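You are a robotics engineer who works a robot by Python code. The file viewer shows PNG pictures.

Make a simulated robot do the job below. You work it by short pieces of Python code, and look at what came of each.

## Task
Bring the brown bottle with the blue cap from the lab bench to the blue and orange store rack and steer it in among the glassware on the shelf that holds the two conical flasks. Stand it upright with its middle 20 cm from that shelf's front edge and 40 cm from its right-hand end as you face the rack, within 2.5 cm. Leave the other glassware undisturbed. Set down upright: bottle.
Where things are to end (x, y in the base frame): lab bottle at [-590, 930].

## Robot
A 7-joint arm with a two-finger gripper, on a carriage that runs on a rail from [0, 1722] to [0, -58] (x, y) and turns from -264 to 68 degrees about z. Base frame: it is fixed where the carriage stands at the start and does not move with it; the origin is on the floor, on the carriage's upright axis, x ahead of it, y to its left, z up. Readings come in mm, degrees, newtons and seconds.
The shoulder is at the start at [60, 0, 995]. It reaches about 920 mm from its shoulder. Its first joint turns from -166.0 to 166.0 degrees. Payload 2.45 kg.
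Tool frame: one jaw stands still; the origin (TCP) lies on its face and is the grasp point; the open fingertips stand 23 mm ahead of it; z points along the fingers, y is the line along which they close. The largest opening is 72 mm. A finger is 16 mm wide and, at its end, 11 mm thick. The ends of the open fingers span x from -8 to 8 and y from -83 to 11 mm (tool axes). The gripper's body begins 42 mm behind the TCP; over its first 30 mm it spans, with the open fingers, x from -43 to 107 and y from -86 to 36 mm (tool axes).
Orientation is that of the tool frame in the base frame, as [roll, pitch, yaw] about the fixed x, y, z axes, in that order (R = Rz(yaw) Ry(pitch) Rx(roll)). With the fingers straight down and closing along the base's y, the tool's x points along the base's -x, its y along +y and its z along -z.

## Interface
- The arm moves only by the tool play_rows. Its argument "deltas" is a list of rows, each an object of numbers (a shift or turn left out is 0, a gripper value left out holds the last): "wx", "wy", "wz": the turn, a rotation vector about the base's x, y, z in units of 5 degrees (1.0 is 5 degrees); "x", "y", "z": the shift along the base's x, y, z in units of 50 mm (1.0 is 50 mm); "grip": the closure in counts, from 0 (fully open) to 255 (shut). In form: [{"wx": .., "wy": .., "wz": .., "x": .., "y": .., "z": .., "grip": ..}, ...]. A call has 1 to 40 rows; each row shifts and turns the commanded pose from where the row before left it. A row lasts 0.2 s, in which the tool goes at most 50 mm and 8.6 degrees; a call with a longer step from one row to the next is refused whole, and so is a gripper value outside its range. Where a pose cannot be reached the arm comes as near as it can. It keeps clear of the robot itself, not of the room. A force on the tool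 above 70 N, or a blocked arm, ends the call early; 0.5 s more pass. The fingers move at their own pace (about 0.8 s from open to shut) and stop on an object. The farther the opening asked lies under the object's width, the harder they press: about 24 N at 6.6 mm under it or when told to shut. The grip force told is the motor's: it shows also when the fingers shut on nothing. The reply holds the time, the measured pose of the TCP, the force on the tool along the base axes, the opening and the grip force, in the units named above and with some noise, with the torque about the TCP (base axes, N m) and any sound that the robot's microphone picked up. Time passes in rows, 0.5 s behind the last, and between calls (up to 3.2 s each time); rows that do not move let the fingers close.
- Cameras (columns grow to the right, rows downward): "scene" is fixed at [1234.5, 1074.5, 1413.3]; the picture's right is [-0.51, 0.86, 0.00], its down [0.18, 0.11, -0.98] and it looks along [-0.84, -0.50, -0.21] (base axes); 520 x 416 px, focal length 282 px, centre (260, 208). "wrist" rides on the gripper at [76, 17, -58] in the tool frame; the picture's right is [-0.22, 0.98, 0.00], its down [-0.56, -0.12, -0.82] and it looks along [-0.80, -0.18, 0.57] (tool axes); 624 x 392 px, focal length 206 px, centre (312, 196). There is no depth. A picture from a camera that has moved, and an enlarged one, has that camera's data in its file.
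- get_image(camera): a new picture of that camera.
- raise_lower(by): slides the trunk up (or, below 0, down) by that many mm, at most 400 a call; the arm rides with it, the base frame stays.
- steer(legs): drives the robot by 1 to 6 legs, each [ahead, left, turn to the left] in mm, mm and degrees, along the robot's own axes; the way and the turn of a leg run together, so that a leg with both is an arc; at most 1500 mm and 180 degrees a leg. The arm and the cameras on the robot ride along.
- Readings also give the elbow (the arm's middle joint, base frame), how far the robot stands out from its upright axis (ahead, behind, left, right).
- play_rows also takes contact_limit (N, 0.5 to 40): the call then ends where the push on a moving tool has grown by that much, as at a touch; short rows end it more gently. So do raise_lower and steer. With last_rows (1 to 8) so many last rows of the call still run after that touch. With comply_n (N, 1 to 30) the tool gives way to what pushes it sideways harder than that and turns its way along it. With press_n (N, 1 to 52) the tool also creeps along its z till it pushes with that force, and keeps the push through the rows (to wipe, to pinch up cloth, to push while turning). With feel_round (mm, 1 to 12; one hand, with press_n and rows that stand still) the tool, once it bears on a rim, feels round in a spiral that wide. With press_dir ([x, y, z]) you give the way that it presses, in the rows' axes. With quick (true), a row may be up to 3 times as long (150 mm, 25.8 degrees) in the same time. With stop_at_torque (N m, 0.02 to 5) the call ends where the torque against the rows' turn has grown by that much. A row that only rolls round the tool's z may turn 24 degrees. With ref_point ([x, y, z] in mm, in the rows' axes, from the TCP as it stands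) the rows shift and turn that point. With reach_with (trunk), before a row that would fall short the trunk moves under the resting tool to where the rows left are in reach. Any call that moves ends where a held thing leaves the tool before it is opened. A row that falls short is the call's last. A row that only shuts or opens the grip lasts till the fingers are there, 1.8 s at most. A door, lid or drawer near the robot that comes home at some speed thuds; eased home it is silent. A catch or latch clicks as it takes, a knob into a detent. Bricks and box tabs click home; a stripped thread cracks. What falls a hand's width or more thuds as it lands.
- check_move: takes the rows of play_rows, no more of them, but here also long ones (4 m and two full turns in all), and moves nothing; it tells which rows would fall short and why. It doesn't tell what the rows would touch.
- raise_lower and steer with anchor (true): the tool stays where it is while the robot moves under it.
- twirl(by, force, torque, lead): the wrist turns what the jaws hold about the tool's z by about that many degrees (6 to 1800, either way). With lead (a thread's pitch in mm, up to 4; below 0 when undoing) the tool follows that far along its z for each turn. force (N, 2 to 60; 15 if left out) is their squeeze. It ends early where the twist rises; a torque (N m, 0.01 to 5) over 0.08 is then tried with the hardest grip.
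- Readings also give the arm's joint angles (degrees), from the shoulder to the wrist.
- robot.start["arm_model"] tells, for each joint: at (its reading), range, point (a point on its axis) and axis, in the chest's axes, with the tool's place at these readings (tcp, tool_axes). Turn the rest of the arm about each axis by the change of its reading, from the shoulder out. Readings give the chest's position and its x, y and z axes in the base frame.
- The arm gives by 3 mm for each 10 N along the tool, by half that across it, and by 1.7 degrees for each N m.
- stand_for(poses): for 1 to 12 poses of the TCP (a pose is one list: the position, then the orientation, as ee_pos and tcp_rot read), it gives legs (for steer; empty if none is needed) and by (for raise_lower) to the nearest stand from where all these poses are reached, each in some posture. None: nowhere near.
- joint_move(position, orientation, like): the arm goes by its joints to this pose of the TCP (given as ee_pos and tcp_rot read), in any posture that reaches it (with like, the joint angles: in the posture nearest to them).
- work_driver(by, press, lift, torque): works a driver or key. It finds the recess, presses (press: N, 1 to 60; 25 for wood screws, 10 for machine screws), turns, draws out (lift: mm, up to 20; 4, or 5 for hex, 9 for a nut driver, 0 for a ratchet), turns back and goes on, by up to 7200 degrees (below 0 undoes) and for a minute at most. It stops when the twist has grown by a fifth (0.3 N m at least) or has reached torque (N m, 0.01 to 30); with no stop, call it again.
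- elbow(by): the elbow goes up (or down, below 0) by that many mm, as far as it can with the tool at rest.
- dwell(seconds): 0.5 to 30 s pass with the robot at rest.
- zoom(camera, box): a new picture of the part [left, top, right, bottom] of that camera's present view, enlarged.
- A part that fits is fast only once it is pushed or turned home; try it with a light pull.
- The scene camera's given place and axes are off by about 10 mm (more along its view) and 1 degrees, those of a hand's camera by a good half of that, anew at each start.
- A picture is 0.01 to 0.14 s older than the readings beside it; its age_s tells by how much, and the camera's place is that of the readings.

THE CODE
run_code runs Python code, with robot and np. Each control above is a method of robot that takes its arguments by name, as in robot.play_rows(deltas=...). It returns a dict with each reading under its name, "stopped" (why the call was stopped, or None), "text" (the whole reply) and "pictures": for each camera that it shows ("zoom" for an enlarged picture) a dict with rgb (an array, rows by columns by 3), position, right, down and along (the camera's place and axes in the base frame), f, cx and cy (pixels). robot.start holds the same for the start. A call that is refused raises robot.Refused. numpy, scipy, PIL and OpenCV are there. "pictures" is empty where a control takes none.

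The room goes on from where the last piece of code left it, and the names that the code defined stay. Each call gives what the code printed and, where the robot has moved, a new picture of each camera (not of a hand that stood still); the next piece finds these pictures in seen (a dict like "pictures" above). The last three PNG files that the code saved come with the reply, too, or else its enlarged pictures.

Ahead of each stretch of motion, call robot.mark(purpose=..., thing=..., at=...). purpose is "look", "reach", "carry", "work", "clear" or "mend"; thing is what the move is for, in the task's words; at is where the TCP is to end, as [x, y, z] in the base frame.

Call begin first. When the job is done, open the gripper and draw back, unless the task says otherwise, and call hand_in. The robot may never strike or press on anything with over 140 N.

Request:
begin()

```text
The code runs in /workdir/runs/start0.
clock: 0.0
ee_pos: [-299.2, 197.8, 1201.5]
tcp_rot: [-179.9, 0.1, 180.0]
contact_force: [0.1, 0.7, -0.2]
torque: [0.02, -0.01, 0.02]
finger_gap: 71.9
grasp_force: 0.0
joint angles: [-127.2, 7.3, 27.0, 92.0, -33.2, 97.9, 124.7]
elbow: [-1.2, 55.5, 1394.3]
trunk travel left (down, up): [-478.0, 112.0]
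robot x, y, heading: [1.3, -3.1, 0.1]
stands out: [218.0, 406.0, 1932.0, 268.0]
chest position: [0.2, 0.6, 995.0]
chest axes: [[1.0, 0.0, 0.0], [0.0, 1.0, 0.0], [0.0, 0.0, 1.0]]
at 0 s; pictures: scene, wrist
```

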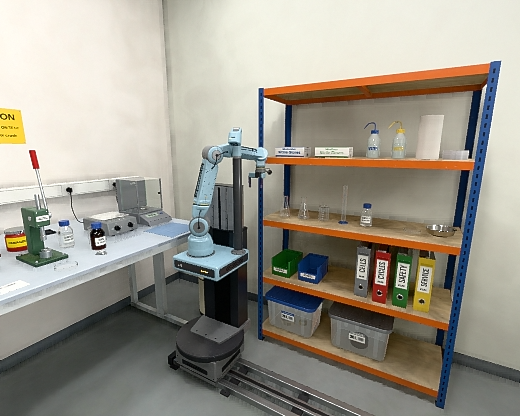

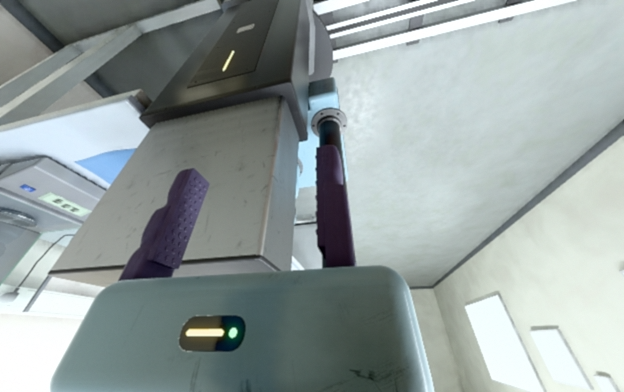

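```python
from PIL import Image
import json
print({k:v for k,v in robot.start.items() if k not in('pictures',)})
sc=robot.start['pictures']['scene']
print({k:v for k,v in sc.items() if k!='rgb'})
def Z(cam,box,name=None):
    r=robot.zoom(camera=cam,box=box)
    p=r['pictures']['zoom']
    if name: Image.fromarray(p['rgb']).save(name)
    print({k:v for k,v in p.items() if k!='rgb'},p['rgb'].shape)
    return p
z1=Z('scene',[45,195,135,275],'z1.png')
z2=Z('scene',[260,170,380,260],'z2.png')
z3=Z('scene',[360,180,480,270],'z3.png')
```

```text
{'stopped': None, 'text': 'clock: 0.0\nee_pos: [-299.2, 197.8, 1201.5]\ntcp_rot: [-179.9, 0.1, 180.0]\ncontact_force: [0.1, 0.7, -0.2]\ntorque: [0.02, -0.01, 0.02]\nfinger_gap: 71.9\ngrasp_force: 0.0\njoint angles: [-127.2, 7.3, 27.0, 92.0, -33.2, 97.9, 124.7]\nelbow: [-1.2, 55.5, 1394.3]\ntrunk travel left (down, up): [-478.0, 112.0]\nrobot x, y, heading: [1.3, -3.1, 0.1]\nstands out: [218.0, 406.0, 1932.0, 268.0]\nchest position: [0.2, 0.6, 995.0]\nchest axes: [[1.0, 0.0, 0.0], [0.0, 1.0, 0.0], [0.0, 0.0, 1.0]]', 'clock': 0.0, 'ee_pos': [-299.2, 197.8, 1201.5], 'tcp_rot': [-179.9, 0.1, 180.0], 'contact_force': [0.1, 0.7, -0.2], 'torque': [0.02, -0.01, 0.02], 'finger_gap': 71.9, 'grasp_force': 0.0, 'joint angles': [-127.2, 7.3, 27.0, 92.0, -33.2, 97.9, 124.7], 'elbow': [-1.2, 55.5, 1394.3], 'trunk travel left (down, up)': [-478.0, 112.0], 'robot x, y, heading': [1.3, -3.1, 0.1], 'stands out': [218.0, 406.0, 1932.0, 268.0], 'chest position': [0.2, 0.6, 995.0], 'chest axes': [[1.0, 0.0, 0.0], [0.0, 1.0, 0.0], [0.0, 0.0, 1.0]], 'arm_model': {'at': [-127.21, 7.29, 27.02, 91.99, -33.19, 97.87, 124.68], 'range': [[-164.0, 164.0], [-84.0, 118.0], [-147.0, 147.0], [2.0, 147.0], [-164.0, 164.0], [-164.0, 164.0], [-172.0, 172.0]], 'point':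 [[60.0, 0.0, -168.4], [60.0, 0.0, 0.0], [50.7, 12.3, 120.8], [-5.5, 57.5, 398.3], [-102.2, 106.0, 420.8], [-299.0, 199.7, 388.3], [-299.0, 199.7, 318.3]], 'axis': [[0.0, 0.0, -1.0], [-0.7964, -0.6048, 0.0], [-0.0768, 0.1011, 0.9919], [-0.4369, -0.8976, 0.0577], [-0.893, 0.4252, -0.1475], [-0.7121, -0.4928, -0.5001], [-0.0001, -0.0001, -1.0]], 'slides': [False, False, False, False, False, False, False], 'tcp': [-299.0, 199.7, 206.7], 'tool_axes': [[-1.0, 0.0001, 0.0001], [0.0001, 1.0, -0.0001], [-0.0001, -0.0001, -1.0]]}}
{'position': array([1234.5, 1074.5, 1413.3]), 'right': array([-0.5107,  0.8597,  0.    ]), 'down': array([ 0.1775,  0.1055, -0.9785]), 'along': array([-0.8412, -0.4997, -0.2065]), 'f': 282.1, 'cx': 260.0, 'cy': 208.0, 'age_s': 0.045}
{'position': array([1234.5, 1074.5, 1413.3]), 'right': array([-0.5107,  0.8597,  0.    ]), 'down': array([ 0.1775,  0.1055, -0.9785]), 'along': array([-0.8412, -0.4997, -0.2065]), 'f': 1466.7, 'cx': 1144.0, 'cy': 67.6, 'age_s': 0.045} (416, 520, 3)
{'position': array([1234.5, 1074.5, 1413.3]), 'right': array([-0.5107,  0.8597,  0.    ]), 'down': array([ 0.1775,  0.1055, -0.9785]), 'along': array([-0.8412, -0.4997, -0.2065]), 'f': 1222.3, 'cx': 0.0, 'cy': 177.7, 'age_s': 0.045} (416, 520, 3)
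{'position': array([1234.5, 1074.5, 1413.3]), 'right': array([-0.5107,  0.8597,  0.    ]), 'down': array([ 0.1775,  0.1055, -0.9785]), 'along': array([-0.8412, -0.4997, -0.2065]), 'f': 1222.3, 'cx': -433.3, 'cy': 134.3, 'age_s': 0.045} (416, 520, 3)
at 0 s; pictures: z1.png, z2.png, z3.png
```

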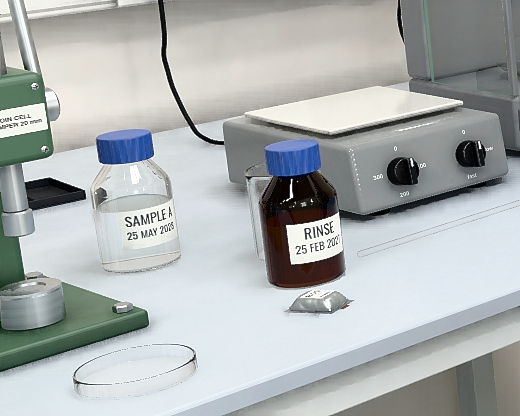

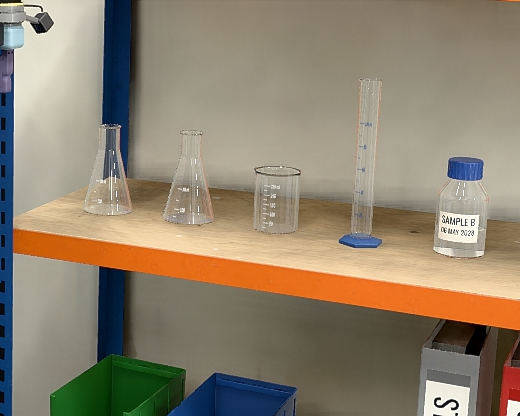

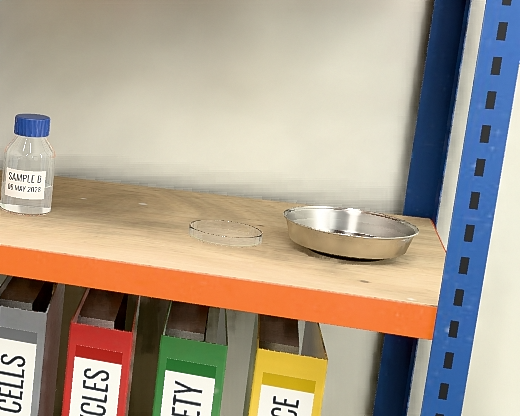

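```python
def ray(p,u,v):
    d=np.array(p['along'])+np.array(p['right'])*(u-p['cx'])/p['f']+np.array(p['down'])*(v-p['cy'])/p['f']
    return np.array(p['position'],float),d
def hit(p,u,v,ax,val):
    o,d=ray(p,u,v); t=(val-o[ax])/d[ax]; return o+t*d
def proj(p,P):
    q=np.array(P,float)-p['position']; z=q@p['along']
    return np.array([p['cx']+p['f']*(q@p['right'])/z,p['cy']+p['f']*(q@p['down'])/z])
z4=Z('scene',[390,336,490,416],'z1.png')
z5=Z('scene',[220,280,320,360],'z2.png')
z6=Z('scene',[90,210,240,330],'z3.png')
```

```text
{'position': array([1234.5, 1074.5, 1413.3]), 'right': array([-0.5107,  0.8597,  0.    ]), 'down': array([ 0.1775,  0.1055, -0.9785]), 'along': array([-0.8412, -0.4997, -0.2065]), 'f': 1466.7, 'cx': -676.0, 'cy': -665.6, 'age_s': 0.045} (416, 520, 3)
{'position': array([1234.5, 1074.5, 1413.3]), 'right': array([-0.5107,  0.8597,  0.    ]), 'down': array([ 0.1775,  0.1055, -0.9785]), 'along': array([-0.8412, -0.4997, -0.2065]), 'f': 1466.7, 'cx': 208.0, 'cy': -374.4, 'age_s': 0.045} (416, 520, 3)
{'position': array([1234.5, 1074.5, 1413.3]), 'right': array([-0.5107,  0.8597,  0.    ]), 'down': array([ 0.1775,  0.1055, -0.9785]), 'along': array([-0.8412, -0.4997, -0.2065]), 'f': 977.8, 'cx': 589.3, 'cy': -6.9, 'age_s': 0.045} (416, 520, 3)
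at 0 s; pictures: z1.png, z2.png, z3.png
```

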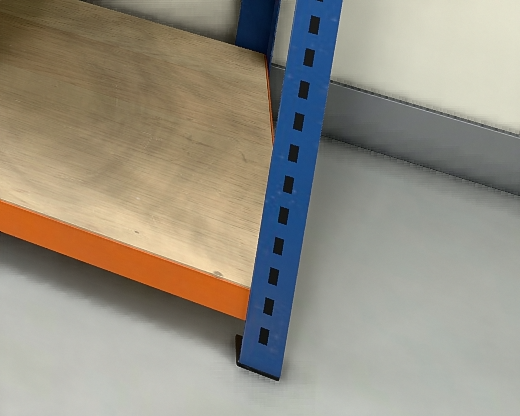

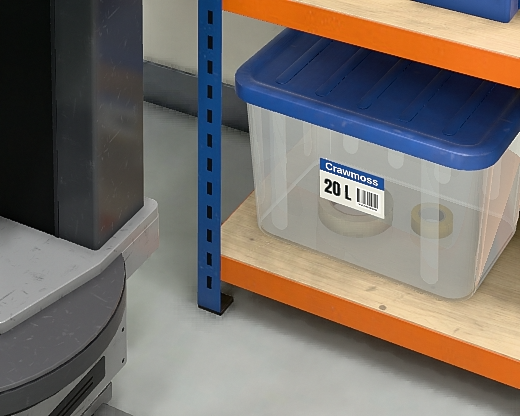

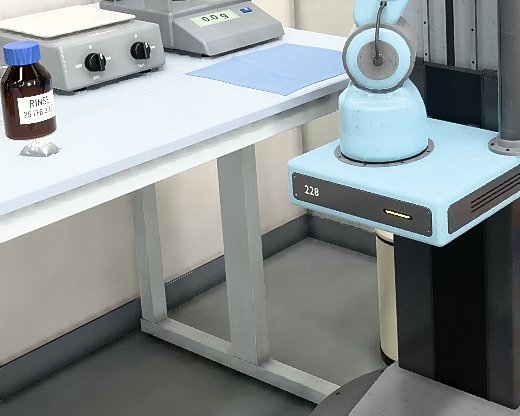

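```python
np.set_printoptions(precision=1,suppress=True)
print('rack FR foot',hit(z4,280,380,2,0),hit(z4,238,366,2,0))
print('rack FL foot',hit(z5,197,307,2,0),hit(z5,221,315,2,0))
for X in(-380,-390,-400):
    print(X,'shelf front top edge',hit(z2,14,226,0,X),hit(z2,519,300,0,X),hit(z3,436,308,0,X),'bottom',hit(z3,434,339,0,X))
print('bench frame',hit(z6,141,331,2,0),hit(z6,318,404,2,0), 'corner',hit(z6,308,237,2,0))
for H in (750,800,850,900):
    print(H,'edge',hit(z6,0,203,2,H),hit(z6,340,78,2,H),'bottle',hit(z1,306,276,2,H))
big=Image.fromarray(sc['rgb']).resize((1560,1248),Image.LANCZOS);big.save('z1.png')
z7=Z('scene',[0,170,200,330],'z2.png')
z8=Z('scene',[160,110,310,230],'z3.png')
```

```text
rack FR foot [-403.1 1286.9    0. ] [-399.8 1248.6    0. ]
rack FL foot [-379.4   97.2    0. ] [-382.1  136.1    0. ]
-380 shelf front top edge [-380.   141.   942.1] [-380.   881.9  940.9] [-380.  1248.   940.2] bottom [-380.  1250.5  903.9]
-390 shelf front top edge [-390.   135.3  939.2] [-390.   880.7  937.9] [-390.  1249.1  937.2] bottom [-390.  1251.6  900.7]
-400 shelf front top edge [-400.   129.5  936.3] [-400.   879.5  935. ] [-400.  1250.1  934.3] bottom [-400.  1252.7  897.6]
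bench frame [ -181.6 -1150.4     0. ] [-195.3 -513.2    0. ] corner [ -804.3 -1186.1     0. ]
750 edge [ 445.8 -510.2  750. ] [-348.5 -540.7  750. ] bottle [ 228.2 -798.9  750. ]
800 edge [ 505.2 -390.7  800. ] [-229.2 -418.9  800. ] bottle [ 304.1 -657.7  800. ]
850 edge [ 564.7 -271.3  850. ] [-109.8 -297.2  850. ] bottle [ 379.9 -516.4  850. ]
900 edge [ 624.1 -151.8  900. ] [   9.5 -175.4  900. ] bottle [ 455.8 -375.2  900. ]
{'position': array([1234.5, 1074.5, 1413.3]), 'right': array([-0.5,  0.9,  0. ]), 'down': array([ 0.2,  0.1, -1. ]), 'along': array([-0.8, -0.5, -0.2]), 'f': 733.4, 'cx': 676.0, 'cy': 98.8, 'age_s': 0.045} (416, 520, 3)
{'position': array([1234.5, 1074.5, 1413.3]), 'right': array([-0.5,  0.9,  0. ]), 'down': array([ 0.2,  0.1, -1. ]), 'along': array([-0.8, -0.5, -0.2]), 'f': 977.8, 'cx': 346.7, 'cy': 339.7, 'age_s': 0.045} (416, 520, 3)
at 0 s; pictures: z1.png, z2.png, z3.png
```

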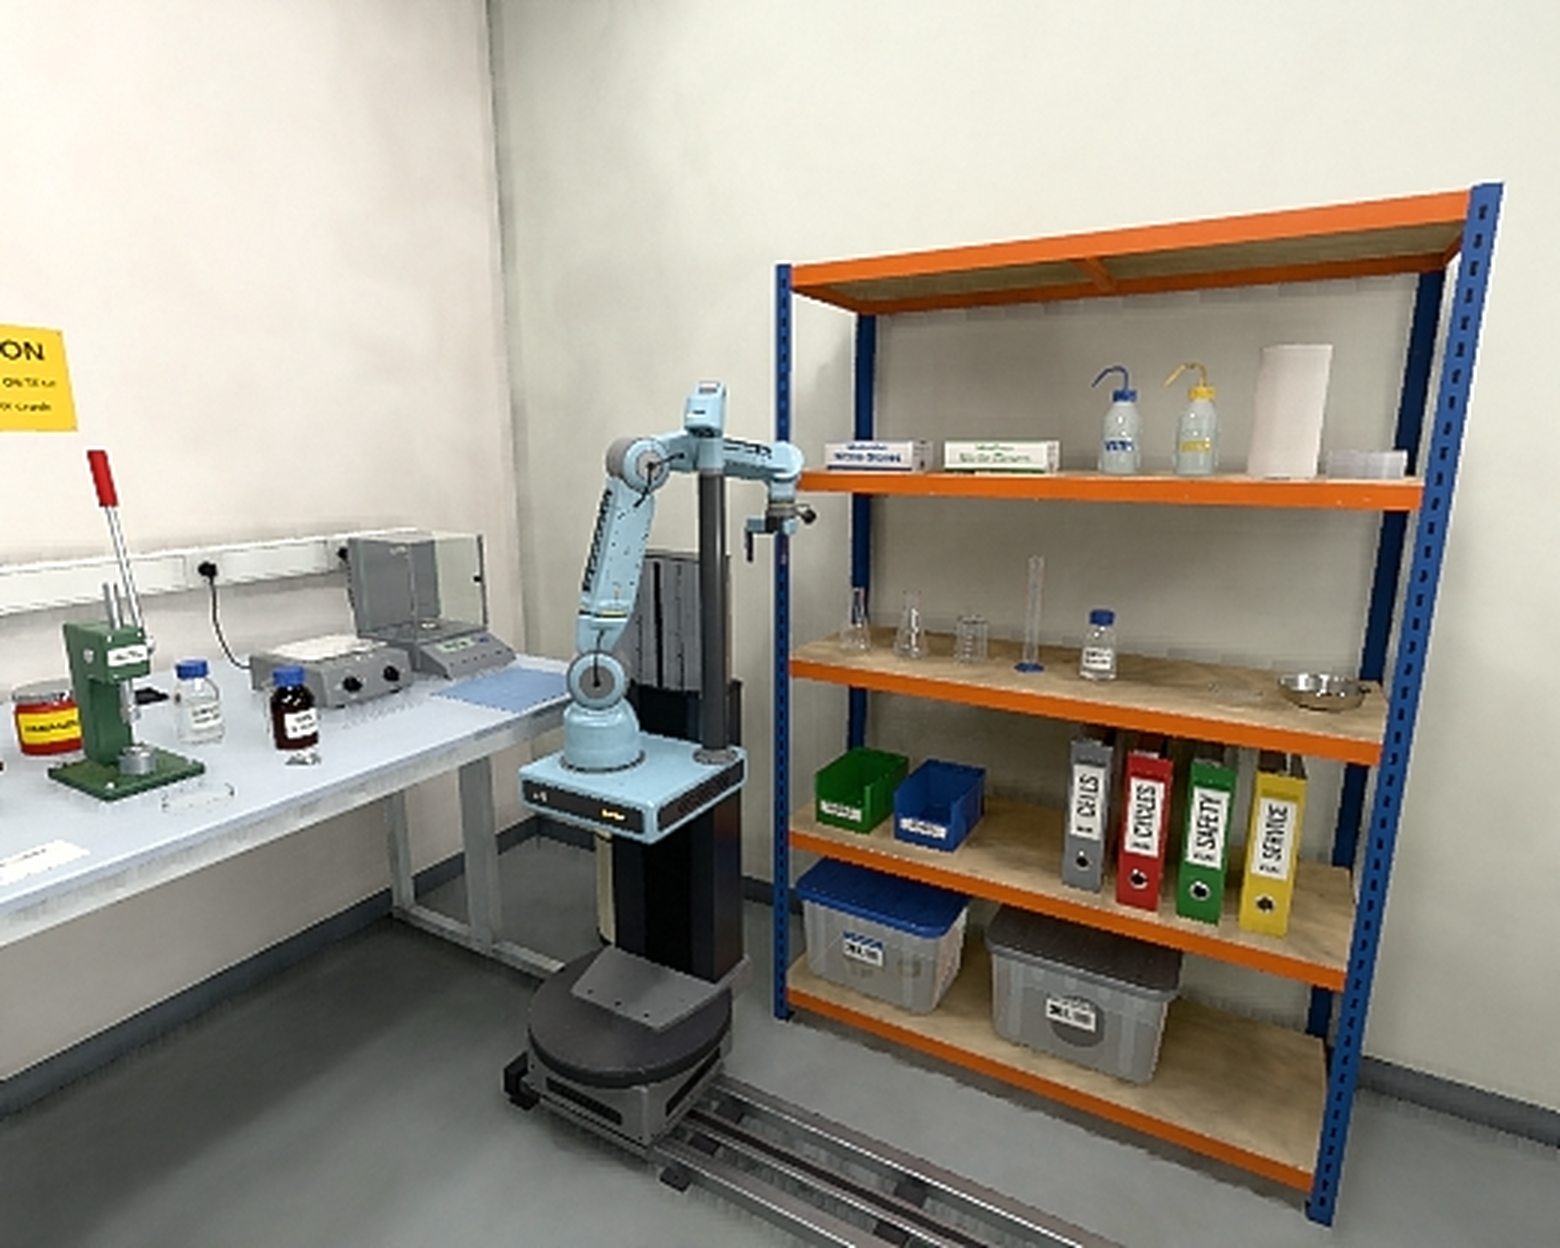

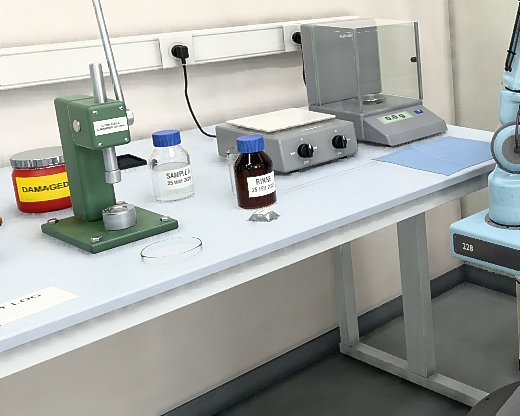

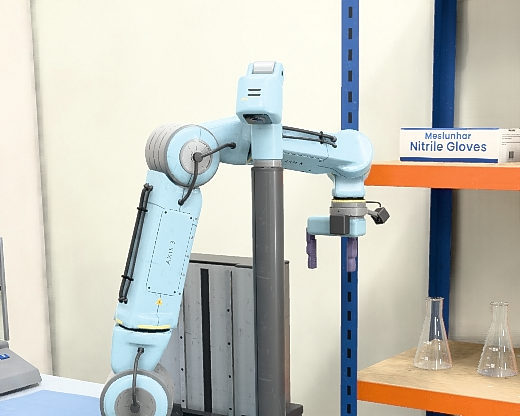

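```python
def Z(cam,box,name=None,up=2):
    r=robot.zoom(camera=cam,box=box)
    p=r['pictures']['zoom']
    if name:
        im=Image.fromarray(p['rgb']); im.resize((im.width*up,im.height*up),Image.LANCZOS).save(name)
    return p
za=Z('scene',[225,140,290,192],'z1.png')
zb=Z('scene',[75,216,130,260],'z2.png')
zc=Z('scene',[160,300,305,416],'z3.png')
print(hit(sc,715/3,755/3,2,827),hit(sc,600/3,757/3,2,827), proj(za,[-299,198,1178.5])*2, proj(za,[-299,126,1178.5])*2)
```

```text
[-34.  174.7 827. ] [ 87.7  -9.3 827. ] [635.3 745.3] [479.7 733.1]
at 0 s; pictures: z1.png, z2.png, z3.png
```

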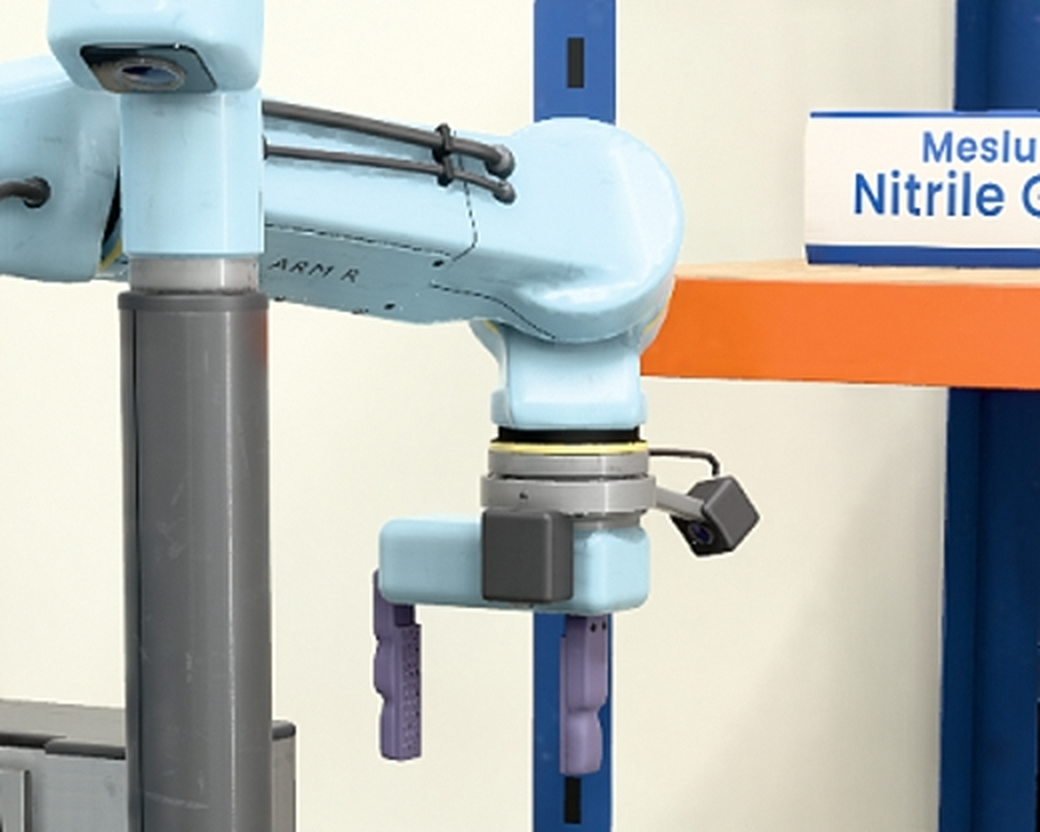

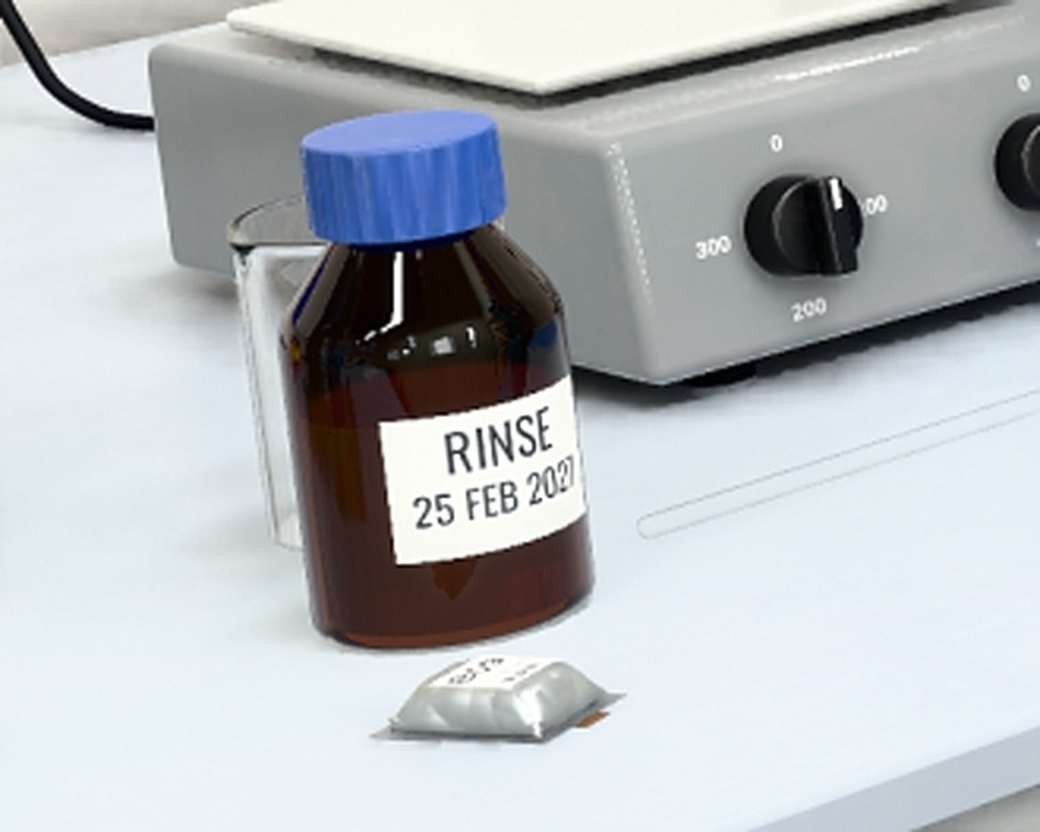

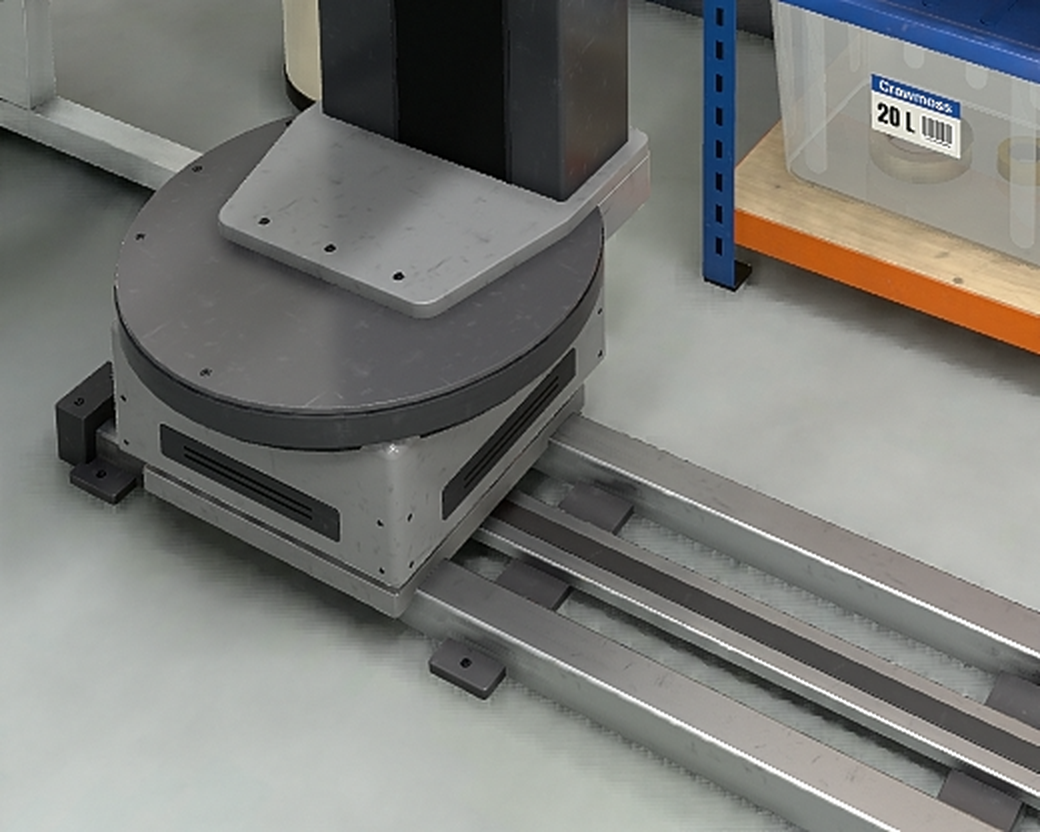

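```python
zd=Z('scene',[240,70,320,134],'z1.png')
ze=Z('scene',[440,50,520,114],'z2.png')
zf=Z('scene',[335,180,455,276],'z3.png')
```

```text
at 0 s; pictures: z1.png, z2.png, z3.png
```

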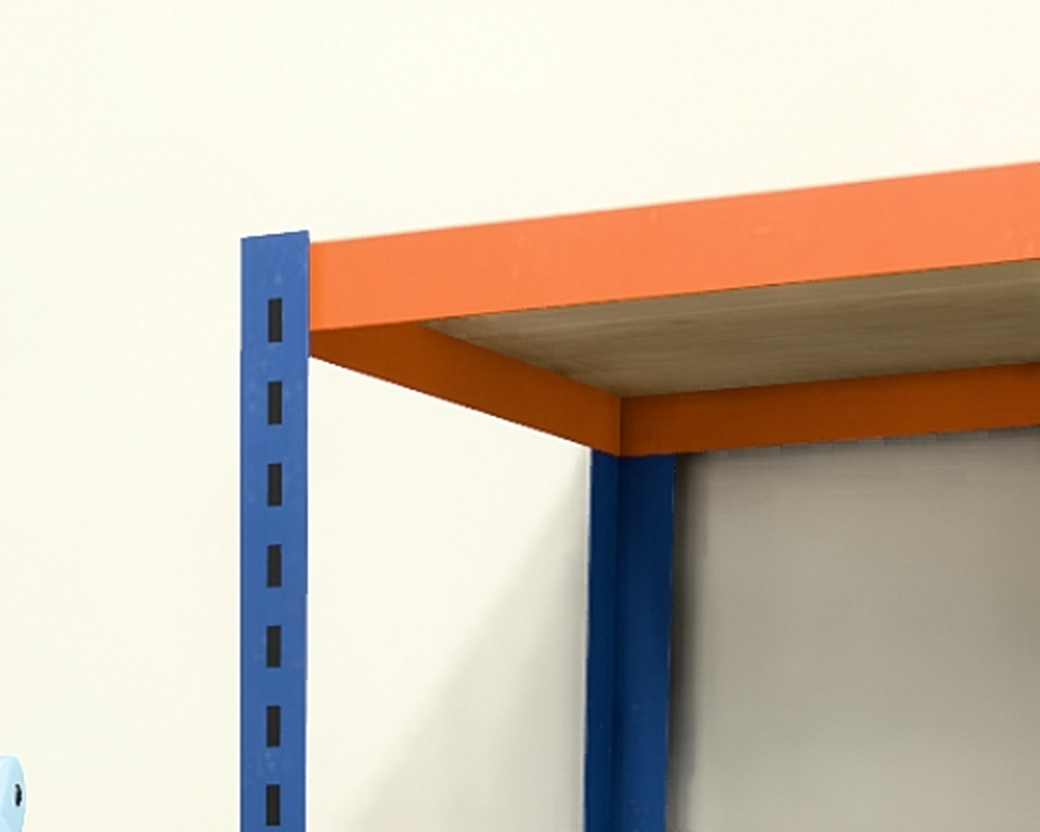

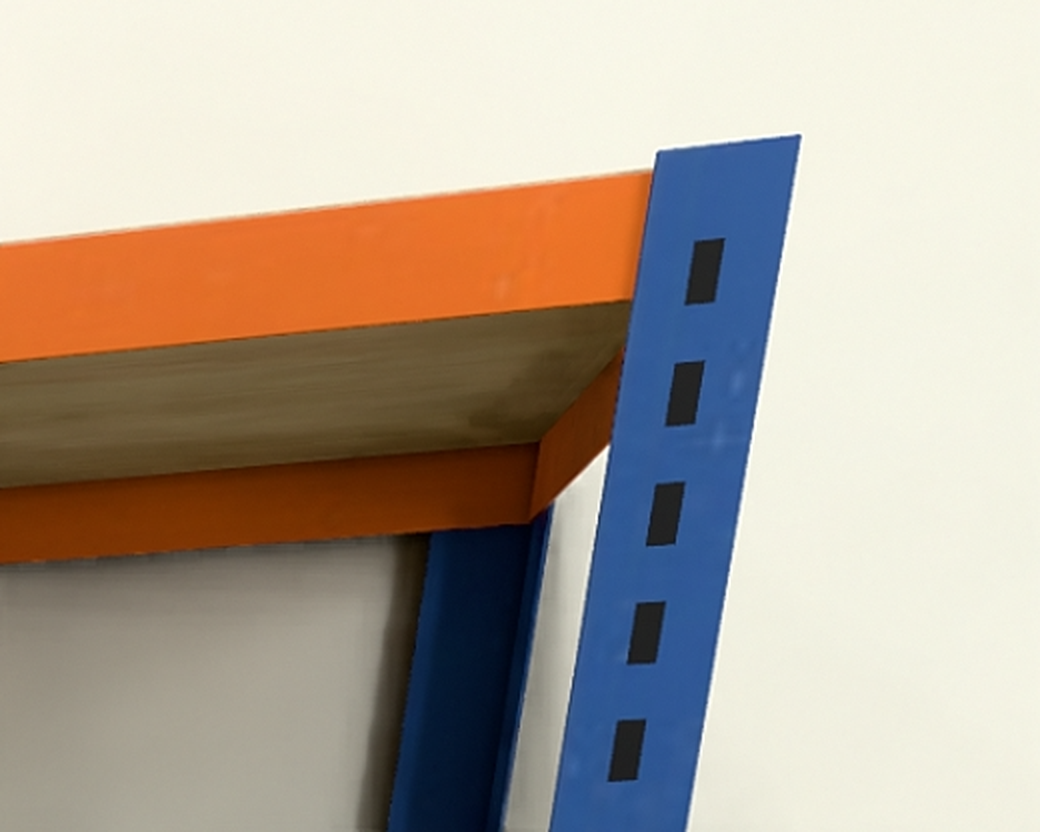

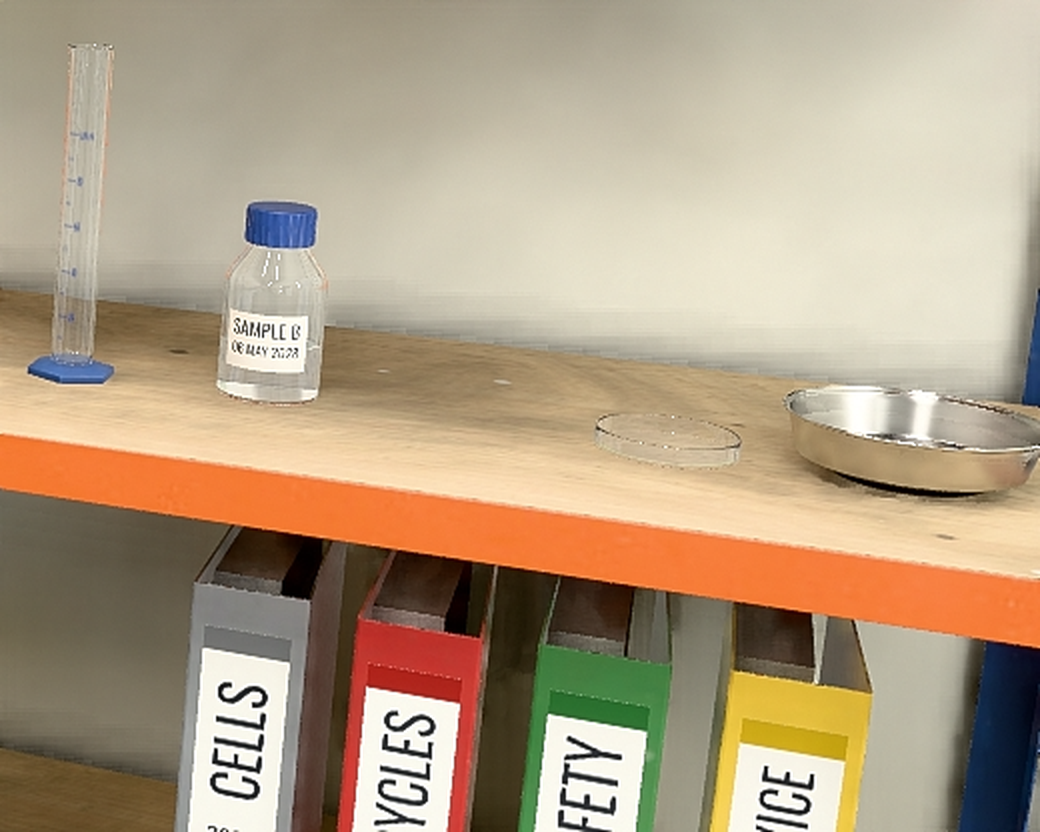

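```python
from scipy.optimize import least_squares
from scipy.spatial.transform import Rotation as Rot
def corr(p,c):
    R=Rot.from_rotvec(np.radians(c[:3])).as_matrix()
    q=dict(p)
    for k in('right','down','along'): q[k]=R@np.array(p[k])
    q['position']=np.array(p['position'])+c[3:6]
    return q
def res(v):
    c=v[:6]; X,y0,y1,H=v[6:10]
    r=[]
    def pt(p,P,uv,s=1.0):
        r.extend((proj(corr(p,c),P)-np.array(uv))/p['f']*282/0.25*s)
    pt(za,[-299.1,198.7+5.5,1178.6],(581/2,773/2)); pt(za,[-299.1,198.7-77.5,1178.6],(401/2,757/2))
    pt(z4,[X,y1,0],(279.5,381)); pt(z5,[X,y0,0],(197,307))
    pt(zd,[X,y0,H],(241/2,238/2)); pt(ze,[X,y1,H],(801/2,134/2))
    # rail parallel to y
    a=hit(corr(zc,c),583/2,416/2,2,50);b=hit(corr(zc,c),1039/2,606/2,2,50); r.append((a[0]-b[0])/4)
    # bench edge parallel to x
    a=hit(corr(z7,c),0,342,2,800);b=hit(corr(z7,c),490,160,2,800); r.append((a[1]-b[1])/8)
    r.extend(c[:3]/1.0); r.extend(c[3:6]/10)
    return r
s=least_squares(res,[0]*6+[-390,130,1330,1800]); print(np.round(s.x,2).tolist(),np.round(s.fun,1))
C=s.x[:6];X=s.x[6]
cz=lambda p:corr(p,C)
print('shelf',hit(cz(z2),14,226,0,X-2),hit(cz(z2),519,300,0,X-2),hit(cz(z3),436,308,0,X-2))
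print('upper beam underside',hit(cz(za),1039/2,388/2,0,X-2),hit(cz(za),1039/2,288/2,0,X-2))
Hs=hit(cz(z2),519,300,0,X-2)[2]
print('sampleB',hit(cz(zf),269/2,388/2,2,Hs),'petri',hit(cz(zf),667/2,450/2,2,Hs),'cyl',hit(cz(zf),71/2,374/2,2,Hs),'back',hit(cz(zf),600/2,357/2,2,Hs), 'target px',proj(cz(zf),[-590,930,Hs])*2)
print('bench frame',hit(cz(z6),141,331,2,0),hit(cz(z6),318,404,2,0), 'corner',hit(cz(z6),308,237,2,0))
for H in (750,775,800,825,850):
    b=hit(cz(zb),453/2,600/2,2,H)
    print(H,'edge',hit(cz(z7),0,342,2,H),hit(cz(z7),490,160,2,H),'bottle',b,'top',hit(cz(zb),399/2,135/2,1,b[1]))
print('mast',hit(cz(sc),715/3,755/3,2,815),hit(cz(sc),600/3,757/3,2,815))
```

```text
[0.17, -0.12, -1.29, 4.61, -12.69, 15.81, -404.44, 121.65, 1316.5, 1793.56] [-0.1 -0.3 -0.1  0.  -0.5 -0.5  1.2  0.5 -1.2 -0.2  0.5  0.2  1.3  3.2
  0.2 -0.1 -1.3  0.5 -1.3  1.6]
shelf [-406.4  160.2  948.5] [-406.4  904.4  944.5] [-406.4 1277.9  942.4]
upper beam underside [-406.4  349.2 1326.9] [-406.4  348.2 1365.4]
sampleB [-620.3  796.5  944.5] petri [-588.9 1058.7  944.5] cyl [-587.5  659.3  944.5] back [-843.2 1005.3  944.5] target px [460.7 423.3]
bench frame [ -230.3 -1136.1     0. ] [-231.6 -498.    -0. ] corner [ -854.4 -1155.7     0. ]
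750 edge [ 809.3 -521.7  750. ] [-418.8 -549.7  750. ] bottle [ 174.9 -815.1  750. ] top [ 173.5 -815.1  925.6]
775 edge [ 825.2 -463.4  775. ] [-357.7 -490.4  775. ] bottle [ 214.1 -746.1  775. ] top [ 212.8 -746.1  944.1]
800 edge [ 841.  -405.1  800. ] [-296.7 -431.1  800. ] bottle [ 253.3 -677.   800. ] top [ 252.  -677.   962.6]
825 edge [ 856.8 -346.8  825. ] [-235.7 -371.7  825. ] bottle [ 292.5 -607.9  825. ] top [ 291.2 -607.9  981.2]
850 edge [ 872.6 -288.5  850. ] [-174.6 -312.4  850. ] bottle [ 331.6 -538.8  850. ] top [ 330.4 -538.8  999.7]
mast [-97.2 159.4 815. ] [ 25.5 -33.8 815. ]
at 0 s; pictures: none, as the robot has not moved
```

```python
for uv in[(205,131),(135,143)]:
    print('bench back edge',[hit(cz(z7),*uv,1,y) for y in(-1160,-1130)])
print('mast',hit(cz(sc),715/3,755/3,2,833),hit(cz(sc),600/3,757/3,2,833))
m=hit(cz(sc),715/3,755/3,2,833)
print('mast top',hit(cz(z8),262,63,0,m[0]),'head bottom',hit(cz(z8),240,122,1,m[1]-30))
for x in(-100,-130,-160):print('col top',hit(cz(z8),186,257,0,x),hit(cz(z8),283,262,0,x))
AM=robot.start['arm_model']
q0=np.array(AM['at']);PT=np.array(AM['point']);AX=np.array(AM['axis']);AX/=np.linalg.norm(AX,axis=1)[:,None]
RG=np.array(AM['range'])
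def fk(q):
    R=np.eye(3);t=np.zeros(3);pts=[]
    for i in range(7):
        pts.append(R@PT[i]+t)
        Ri=Rot.from_rotvec(AX[i]*np.radians(q[i]-q0[i])).as_matrix()
        t=R@(PT[i]-Ri@PT[i])+t;R=R@Ri
    return R@np.array(AM['tcp'])+t,R@np.array(AM['tool_axes']).T,np.array(pts)
print(fk(np.zeros(7)))
def Rtool(az,pitch):
    a,p=np.radians(az),np.radians(pitch)
    z=np.array([np.cos(a)*np.cos(p),np.sin(a)*np.cos(p),-np.sin(p)])
    x=np.array([np.cos(a)*np.sin(p),np.sin(a)*np.sin(p),np.cos(p)])
    return np.c_[x,np.cross(z,x),z]
eul=lambda R:Rot.from_matrix(R).as_euler('xyz',degrees=True)
Rm=lambda e:Rot.from_euler('xyz',e,degrees=True).as_matrix()
def row(p0,R0,p1,R1,**k):
    d=(np.array(p1,float)-p0)/50;w=np.degrees(Rot.from_matrix(R1@R0.T).as_rotvec())/5
    return dict(x=float(d[0]),y=float(d[1]),z=float(d[2]),wx=float(w[0]),wy=float(w[1]),wz=float(w[2]),**k)
P0=np.array(robot.start['ee_pos']);R0=Rm(robot.start['tcp_rot'])
Rg=Rtool(-72,20)
print(robot.check_move(deltas=[row(P0,R0,[210,-480,1080],Rg)]))
print(robot.stand_for(poses=[[270,-650,955]+eul(Rg).tolist(),[210,-480,1080]+eul(Rg).tolist()]))
Rp=Rtool(180,20)
print(robot.stand_for(poses=[[-590,930,1090]+eul(Rp).tolist(),[-300,930,1120]+eul(Rp).tolist()]))
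```

```text
bench back edge [array([  104.5, -1160. ,   884.6]), array([  119.9, -1130. ,   892. ])]
bench back edge [array([  286.5, -1160. ,   892.2]), array([  299.4, -1130. ,   899.4])]
mast [-58.  185.9 833. ] [ 61.   -1.6 833. ]
mast top [ -58.   180.3 1529.9] head bottom [ -31.   155.9 1441. ]
col top [-100.   -14.2 1212.4] [-100.   187.  1217.1]
col top [-130.   -38.3 1207.6] [-130.   167.4 1212.3]
col top [-160.   -62.4 1202.7] [-160.   147.8 1207.6]
(array([ 60.1,  -0. , 911.6]), array([[ 1., -0.,  0.],
       [ 0.,  1.,  0.],
       [-0., -0.,  1.]]), array([[  60. ,    0. , -168.4],
       [  60. ,    0. ,    0. ],
       [  60. ,   -0. ,  121.8],
       [  98.4,   -0. ,  405.9],
       [  60.1,   -0. ,  509.6],
       [  60.1,   -0. ,  730. ],
       [  60.1,   -0. ,  800. ]]))
{'stopped': None, 'text': "would fall short: row 1 (row 1: the arm would meet the robot's body; short by 760.0 mm and 109.0 degrees; another posture of the arm reaches the last pose; with reach_with the robot looks for a place from which the rows are in reach)", 'would fall short': "row 1 (row 1: the arm would meet the robot's body; short by 760.0 mm and 109.0 degrees; another posture of the arm reaches the last pose; with reach_with the robot looks for a place from which the rows are in reach)", 'pictures': {}}
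{'stopped': None, 'text': 'legs: []\nby: 0.0', 'legs': [], 'by': 0.0, 'pictures': {}}
{'stopped': None, 'text': 'legs: [[0.0, 675.0, 0.0]]\nby: 0.0', 'legs': [[0.0, 675.0, 0.0]], 'by': 0.0, 'pictures': {}}
at 0 s; pictures: scene, wrist
```

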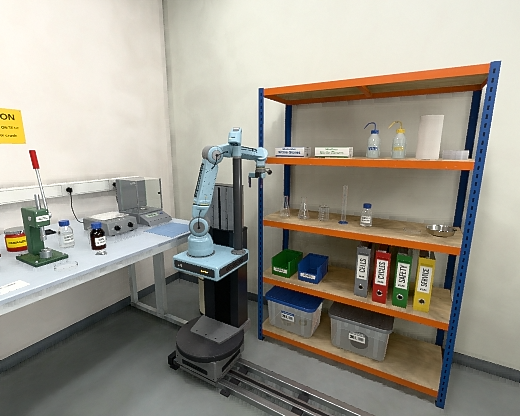

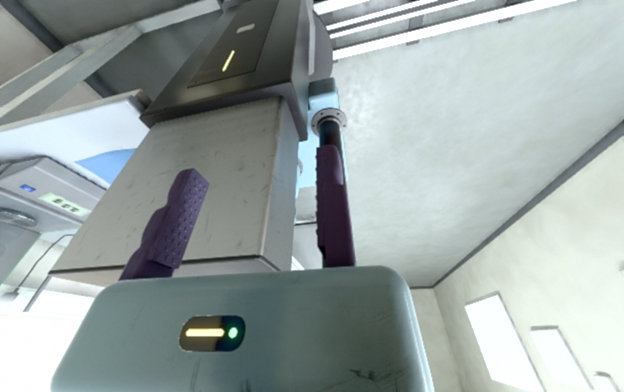

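```python
wa=Z('wrist',[0,70,200,250],'z1.png')
zg=Z('scene',[110,170,210,250],'z2.png')
wb=Z('wrist',[0,0,624,392],'z3.png')
print({k:v for k,v in wa.items() if k!='rgb'},wa['rgb'].shape)
```

```text
{'position': array([-374.9,  216.5, 1261.3]), 'right': array([ 0.2,  1. , -0. ]), 'down': array([ 0.6, -0.1,  0.8]), 'along': array([ 0.8, -0.2, -0.6]), 'f': 449.7, 'cx': 679.5, 'cy': 274.4, 'age_s': 0.023} (392, 624, 3)
at 0 s; pictures: z1.png, z2.png, z3.png
```

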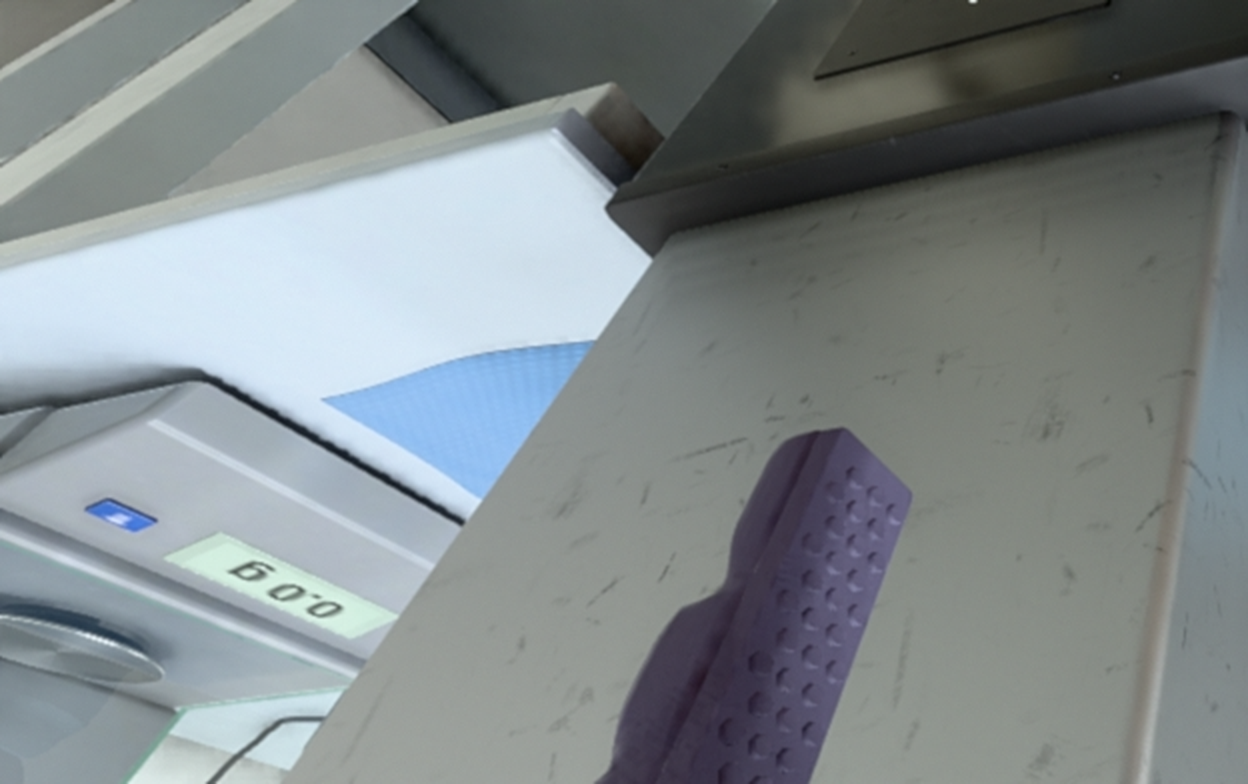

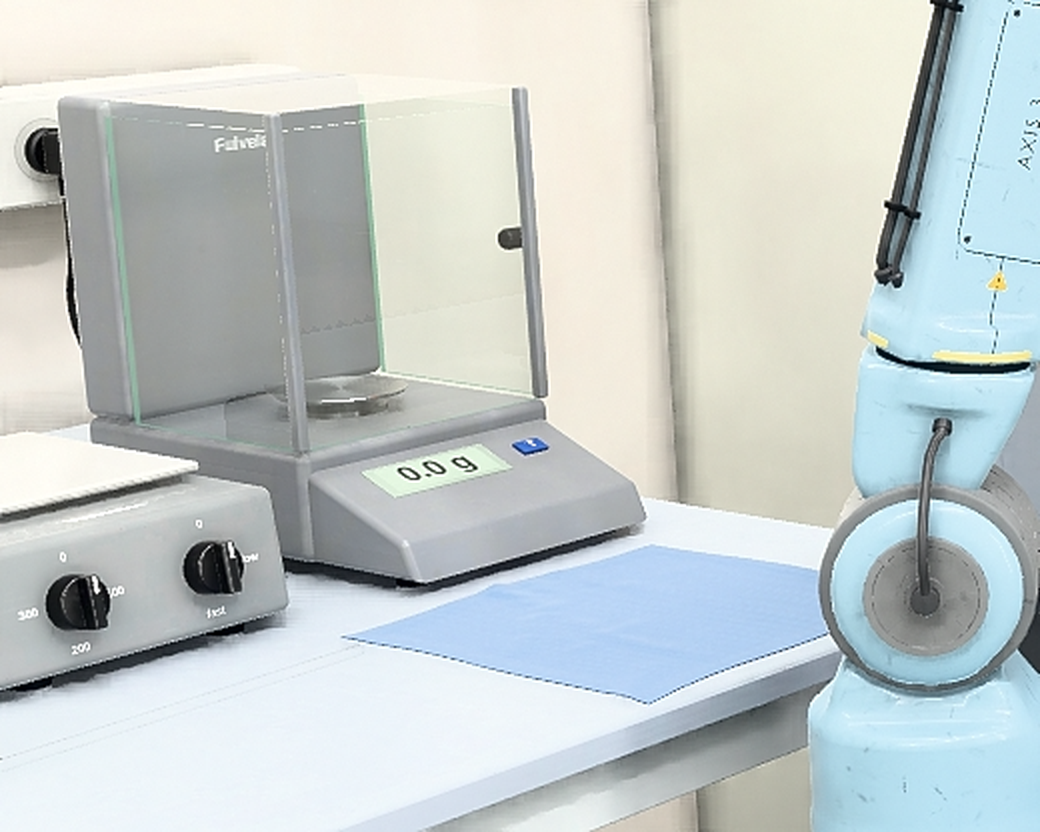

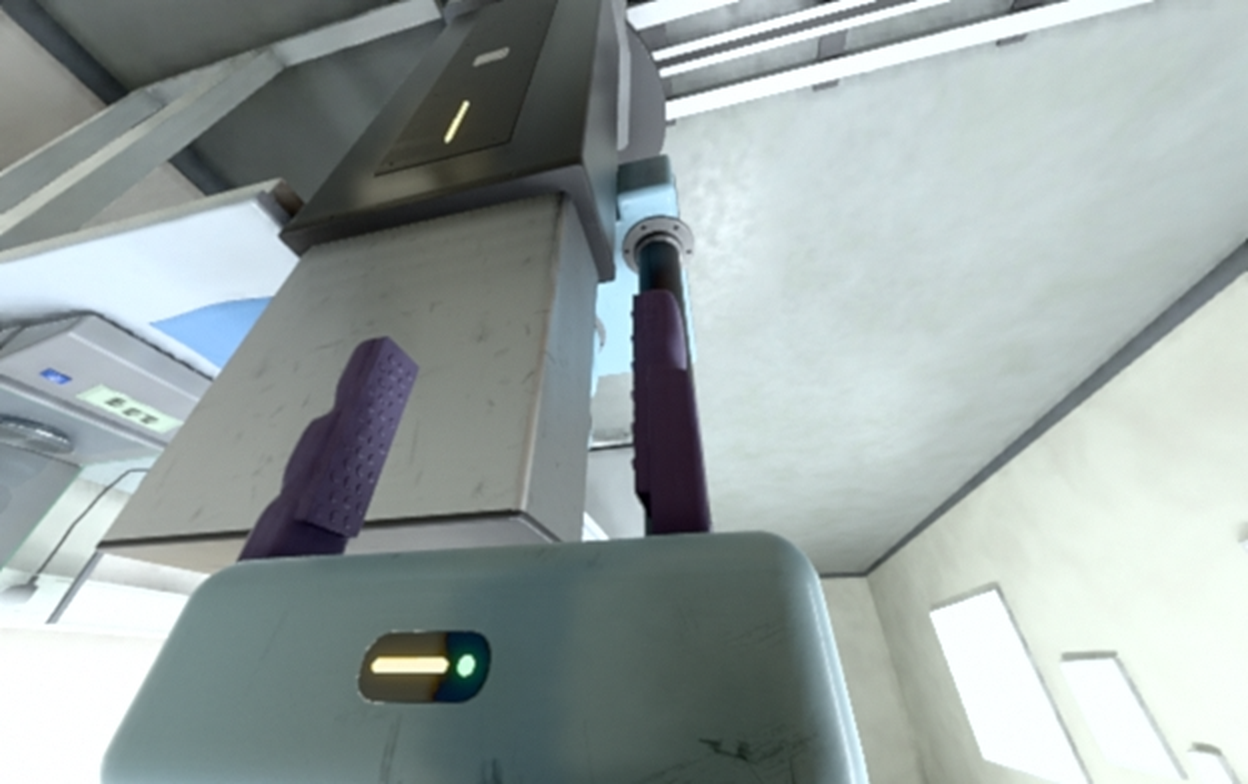

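```python
def tri(*obs):
    A=np.zeros((3,3));b=np.zeros(3);rs=[]
    for p,u,v in obs:
        o,d=ray(p,u,v);d/=np.linalg.norm(d);M=np.eye(3)-np.outer(d,d);A+=M;b+=M@o;rs.append((o,M))
    P=np.linalg.solve(A,b);return P,[round(float(np.linalg.norm(M@(P-o))),1) for o,M in rs]
print('cloth',tri((cz(zg),652/2,545/2),(wa,322/2,399/2)))
print('button',tri((cz(zg),531/2,444/2),(wa,121/2,517/2)))
print('display',tri((cz(zg),514/2,467/2),(wa,220/2,533/2)))
H=tri((cz(zg),652/2,545/2),(wa,322/2,399/2))[0][2]
print('bench corner',hit(wa,553/2,128/2,2,H))
print('edge',hit(cz(zg),345/2,831/2,2,H),hit(cz(zg),835/2,652/2,2,H))
b=hit(cz(zb),453/2,600/2,2,H);print('bottle',b,hit(cz(zb),399/2,135/2,1,b[1]))
print('skirt',hit(cz(z6),0,405,2,0),hit(cz(z6),308,237,2,0),hit(wb,60/2,15/2,2,0),hit(wb,200/2,160/2,2,0))
print('platform',hit(cz(z6),288,163,2,833),hit(cz(z6),440,200,2,833))
```

```text
cloth (array([-145.2, -429.1,  906.1]), [1.9, 1.9])
button (array([-137.3, -532. ,  966.3]), [2.1, 2.1])
display (array([-107.6, -515.9,  958.3]), [1.9, 1.9])
bench corner [-247.5 -152.7  906.1]
edge [ 325.2 -152.   906.1] [ -24.8 -151.9  906.1]
bottle [ 419.5 -383.8  906.1] [ 418.4 -383.8 1041.3]
skirt [  139.1 -1144.3     0. ] [ -854.4 -1155.7     0. ] [ -382.4 -1117.9     0. ] [  -54.8 -1138.2     0. ]
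platform [190.1 -83.5 833. ] [183.3 216.8 833. ]
at 0 s; pictures: none, as the robot has not moved
```

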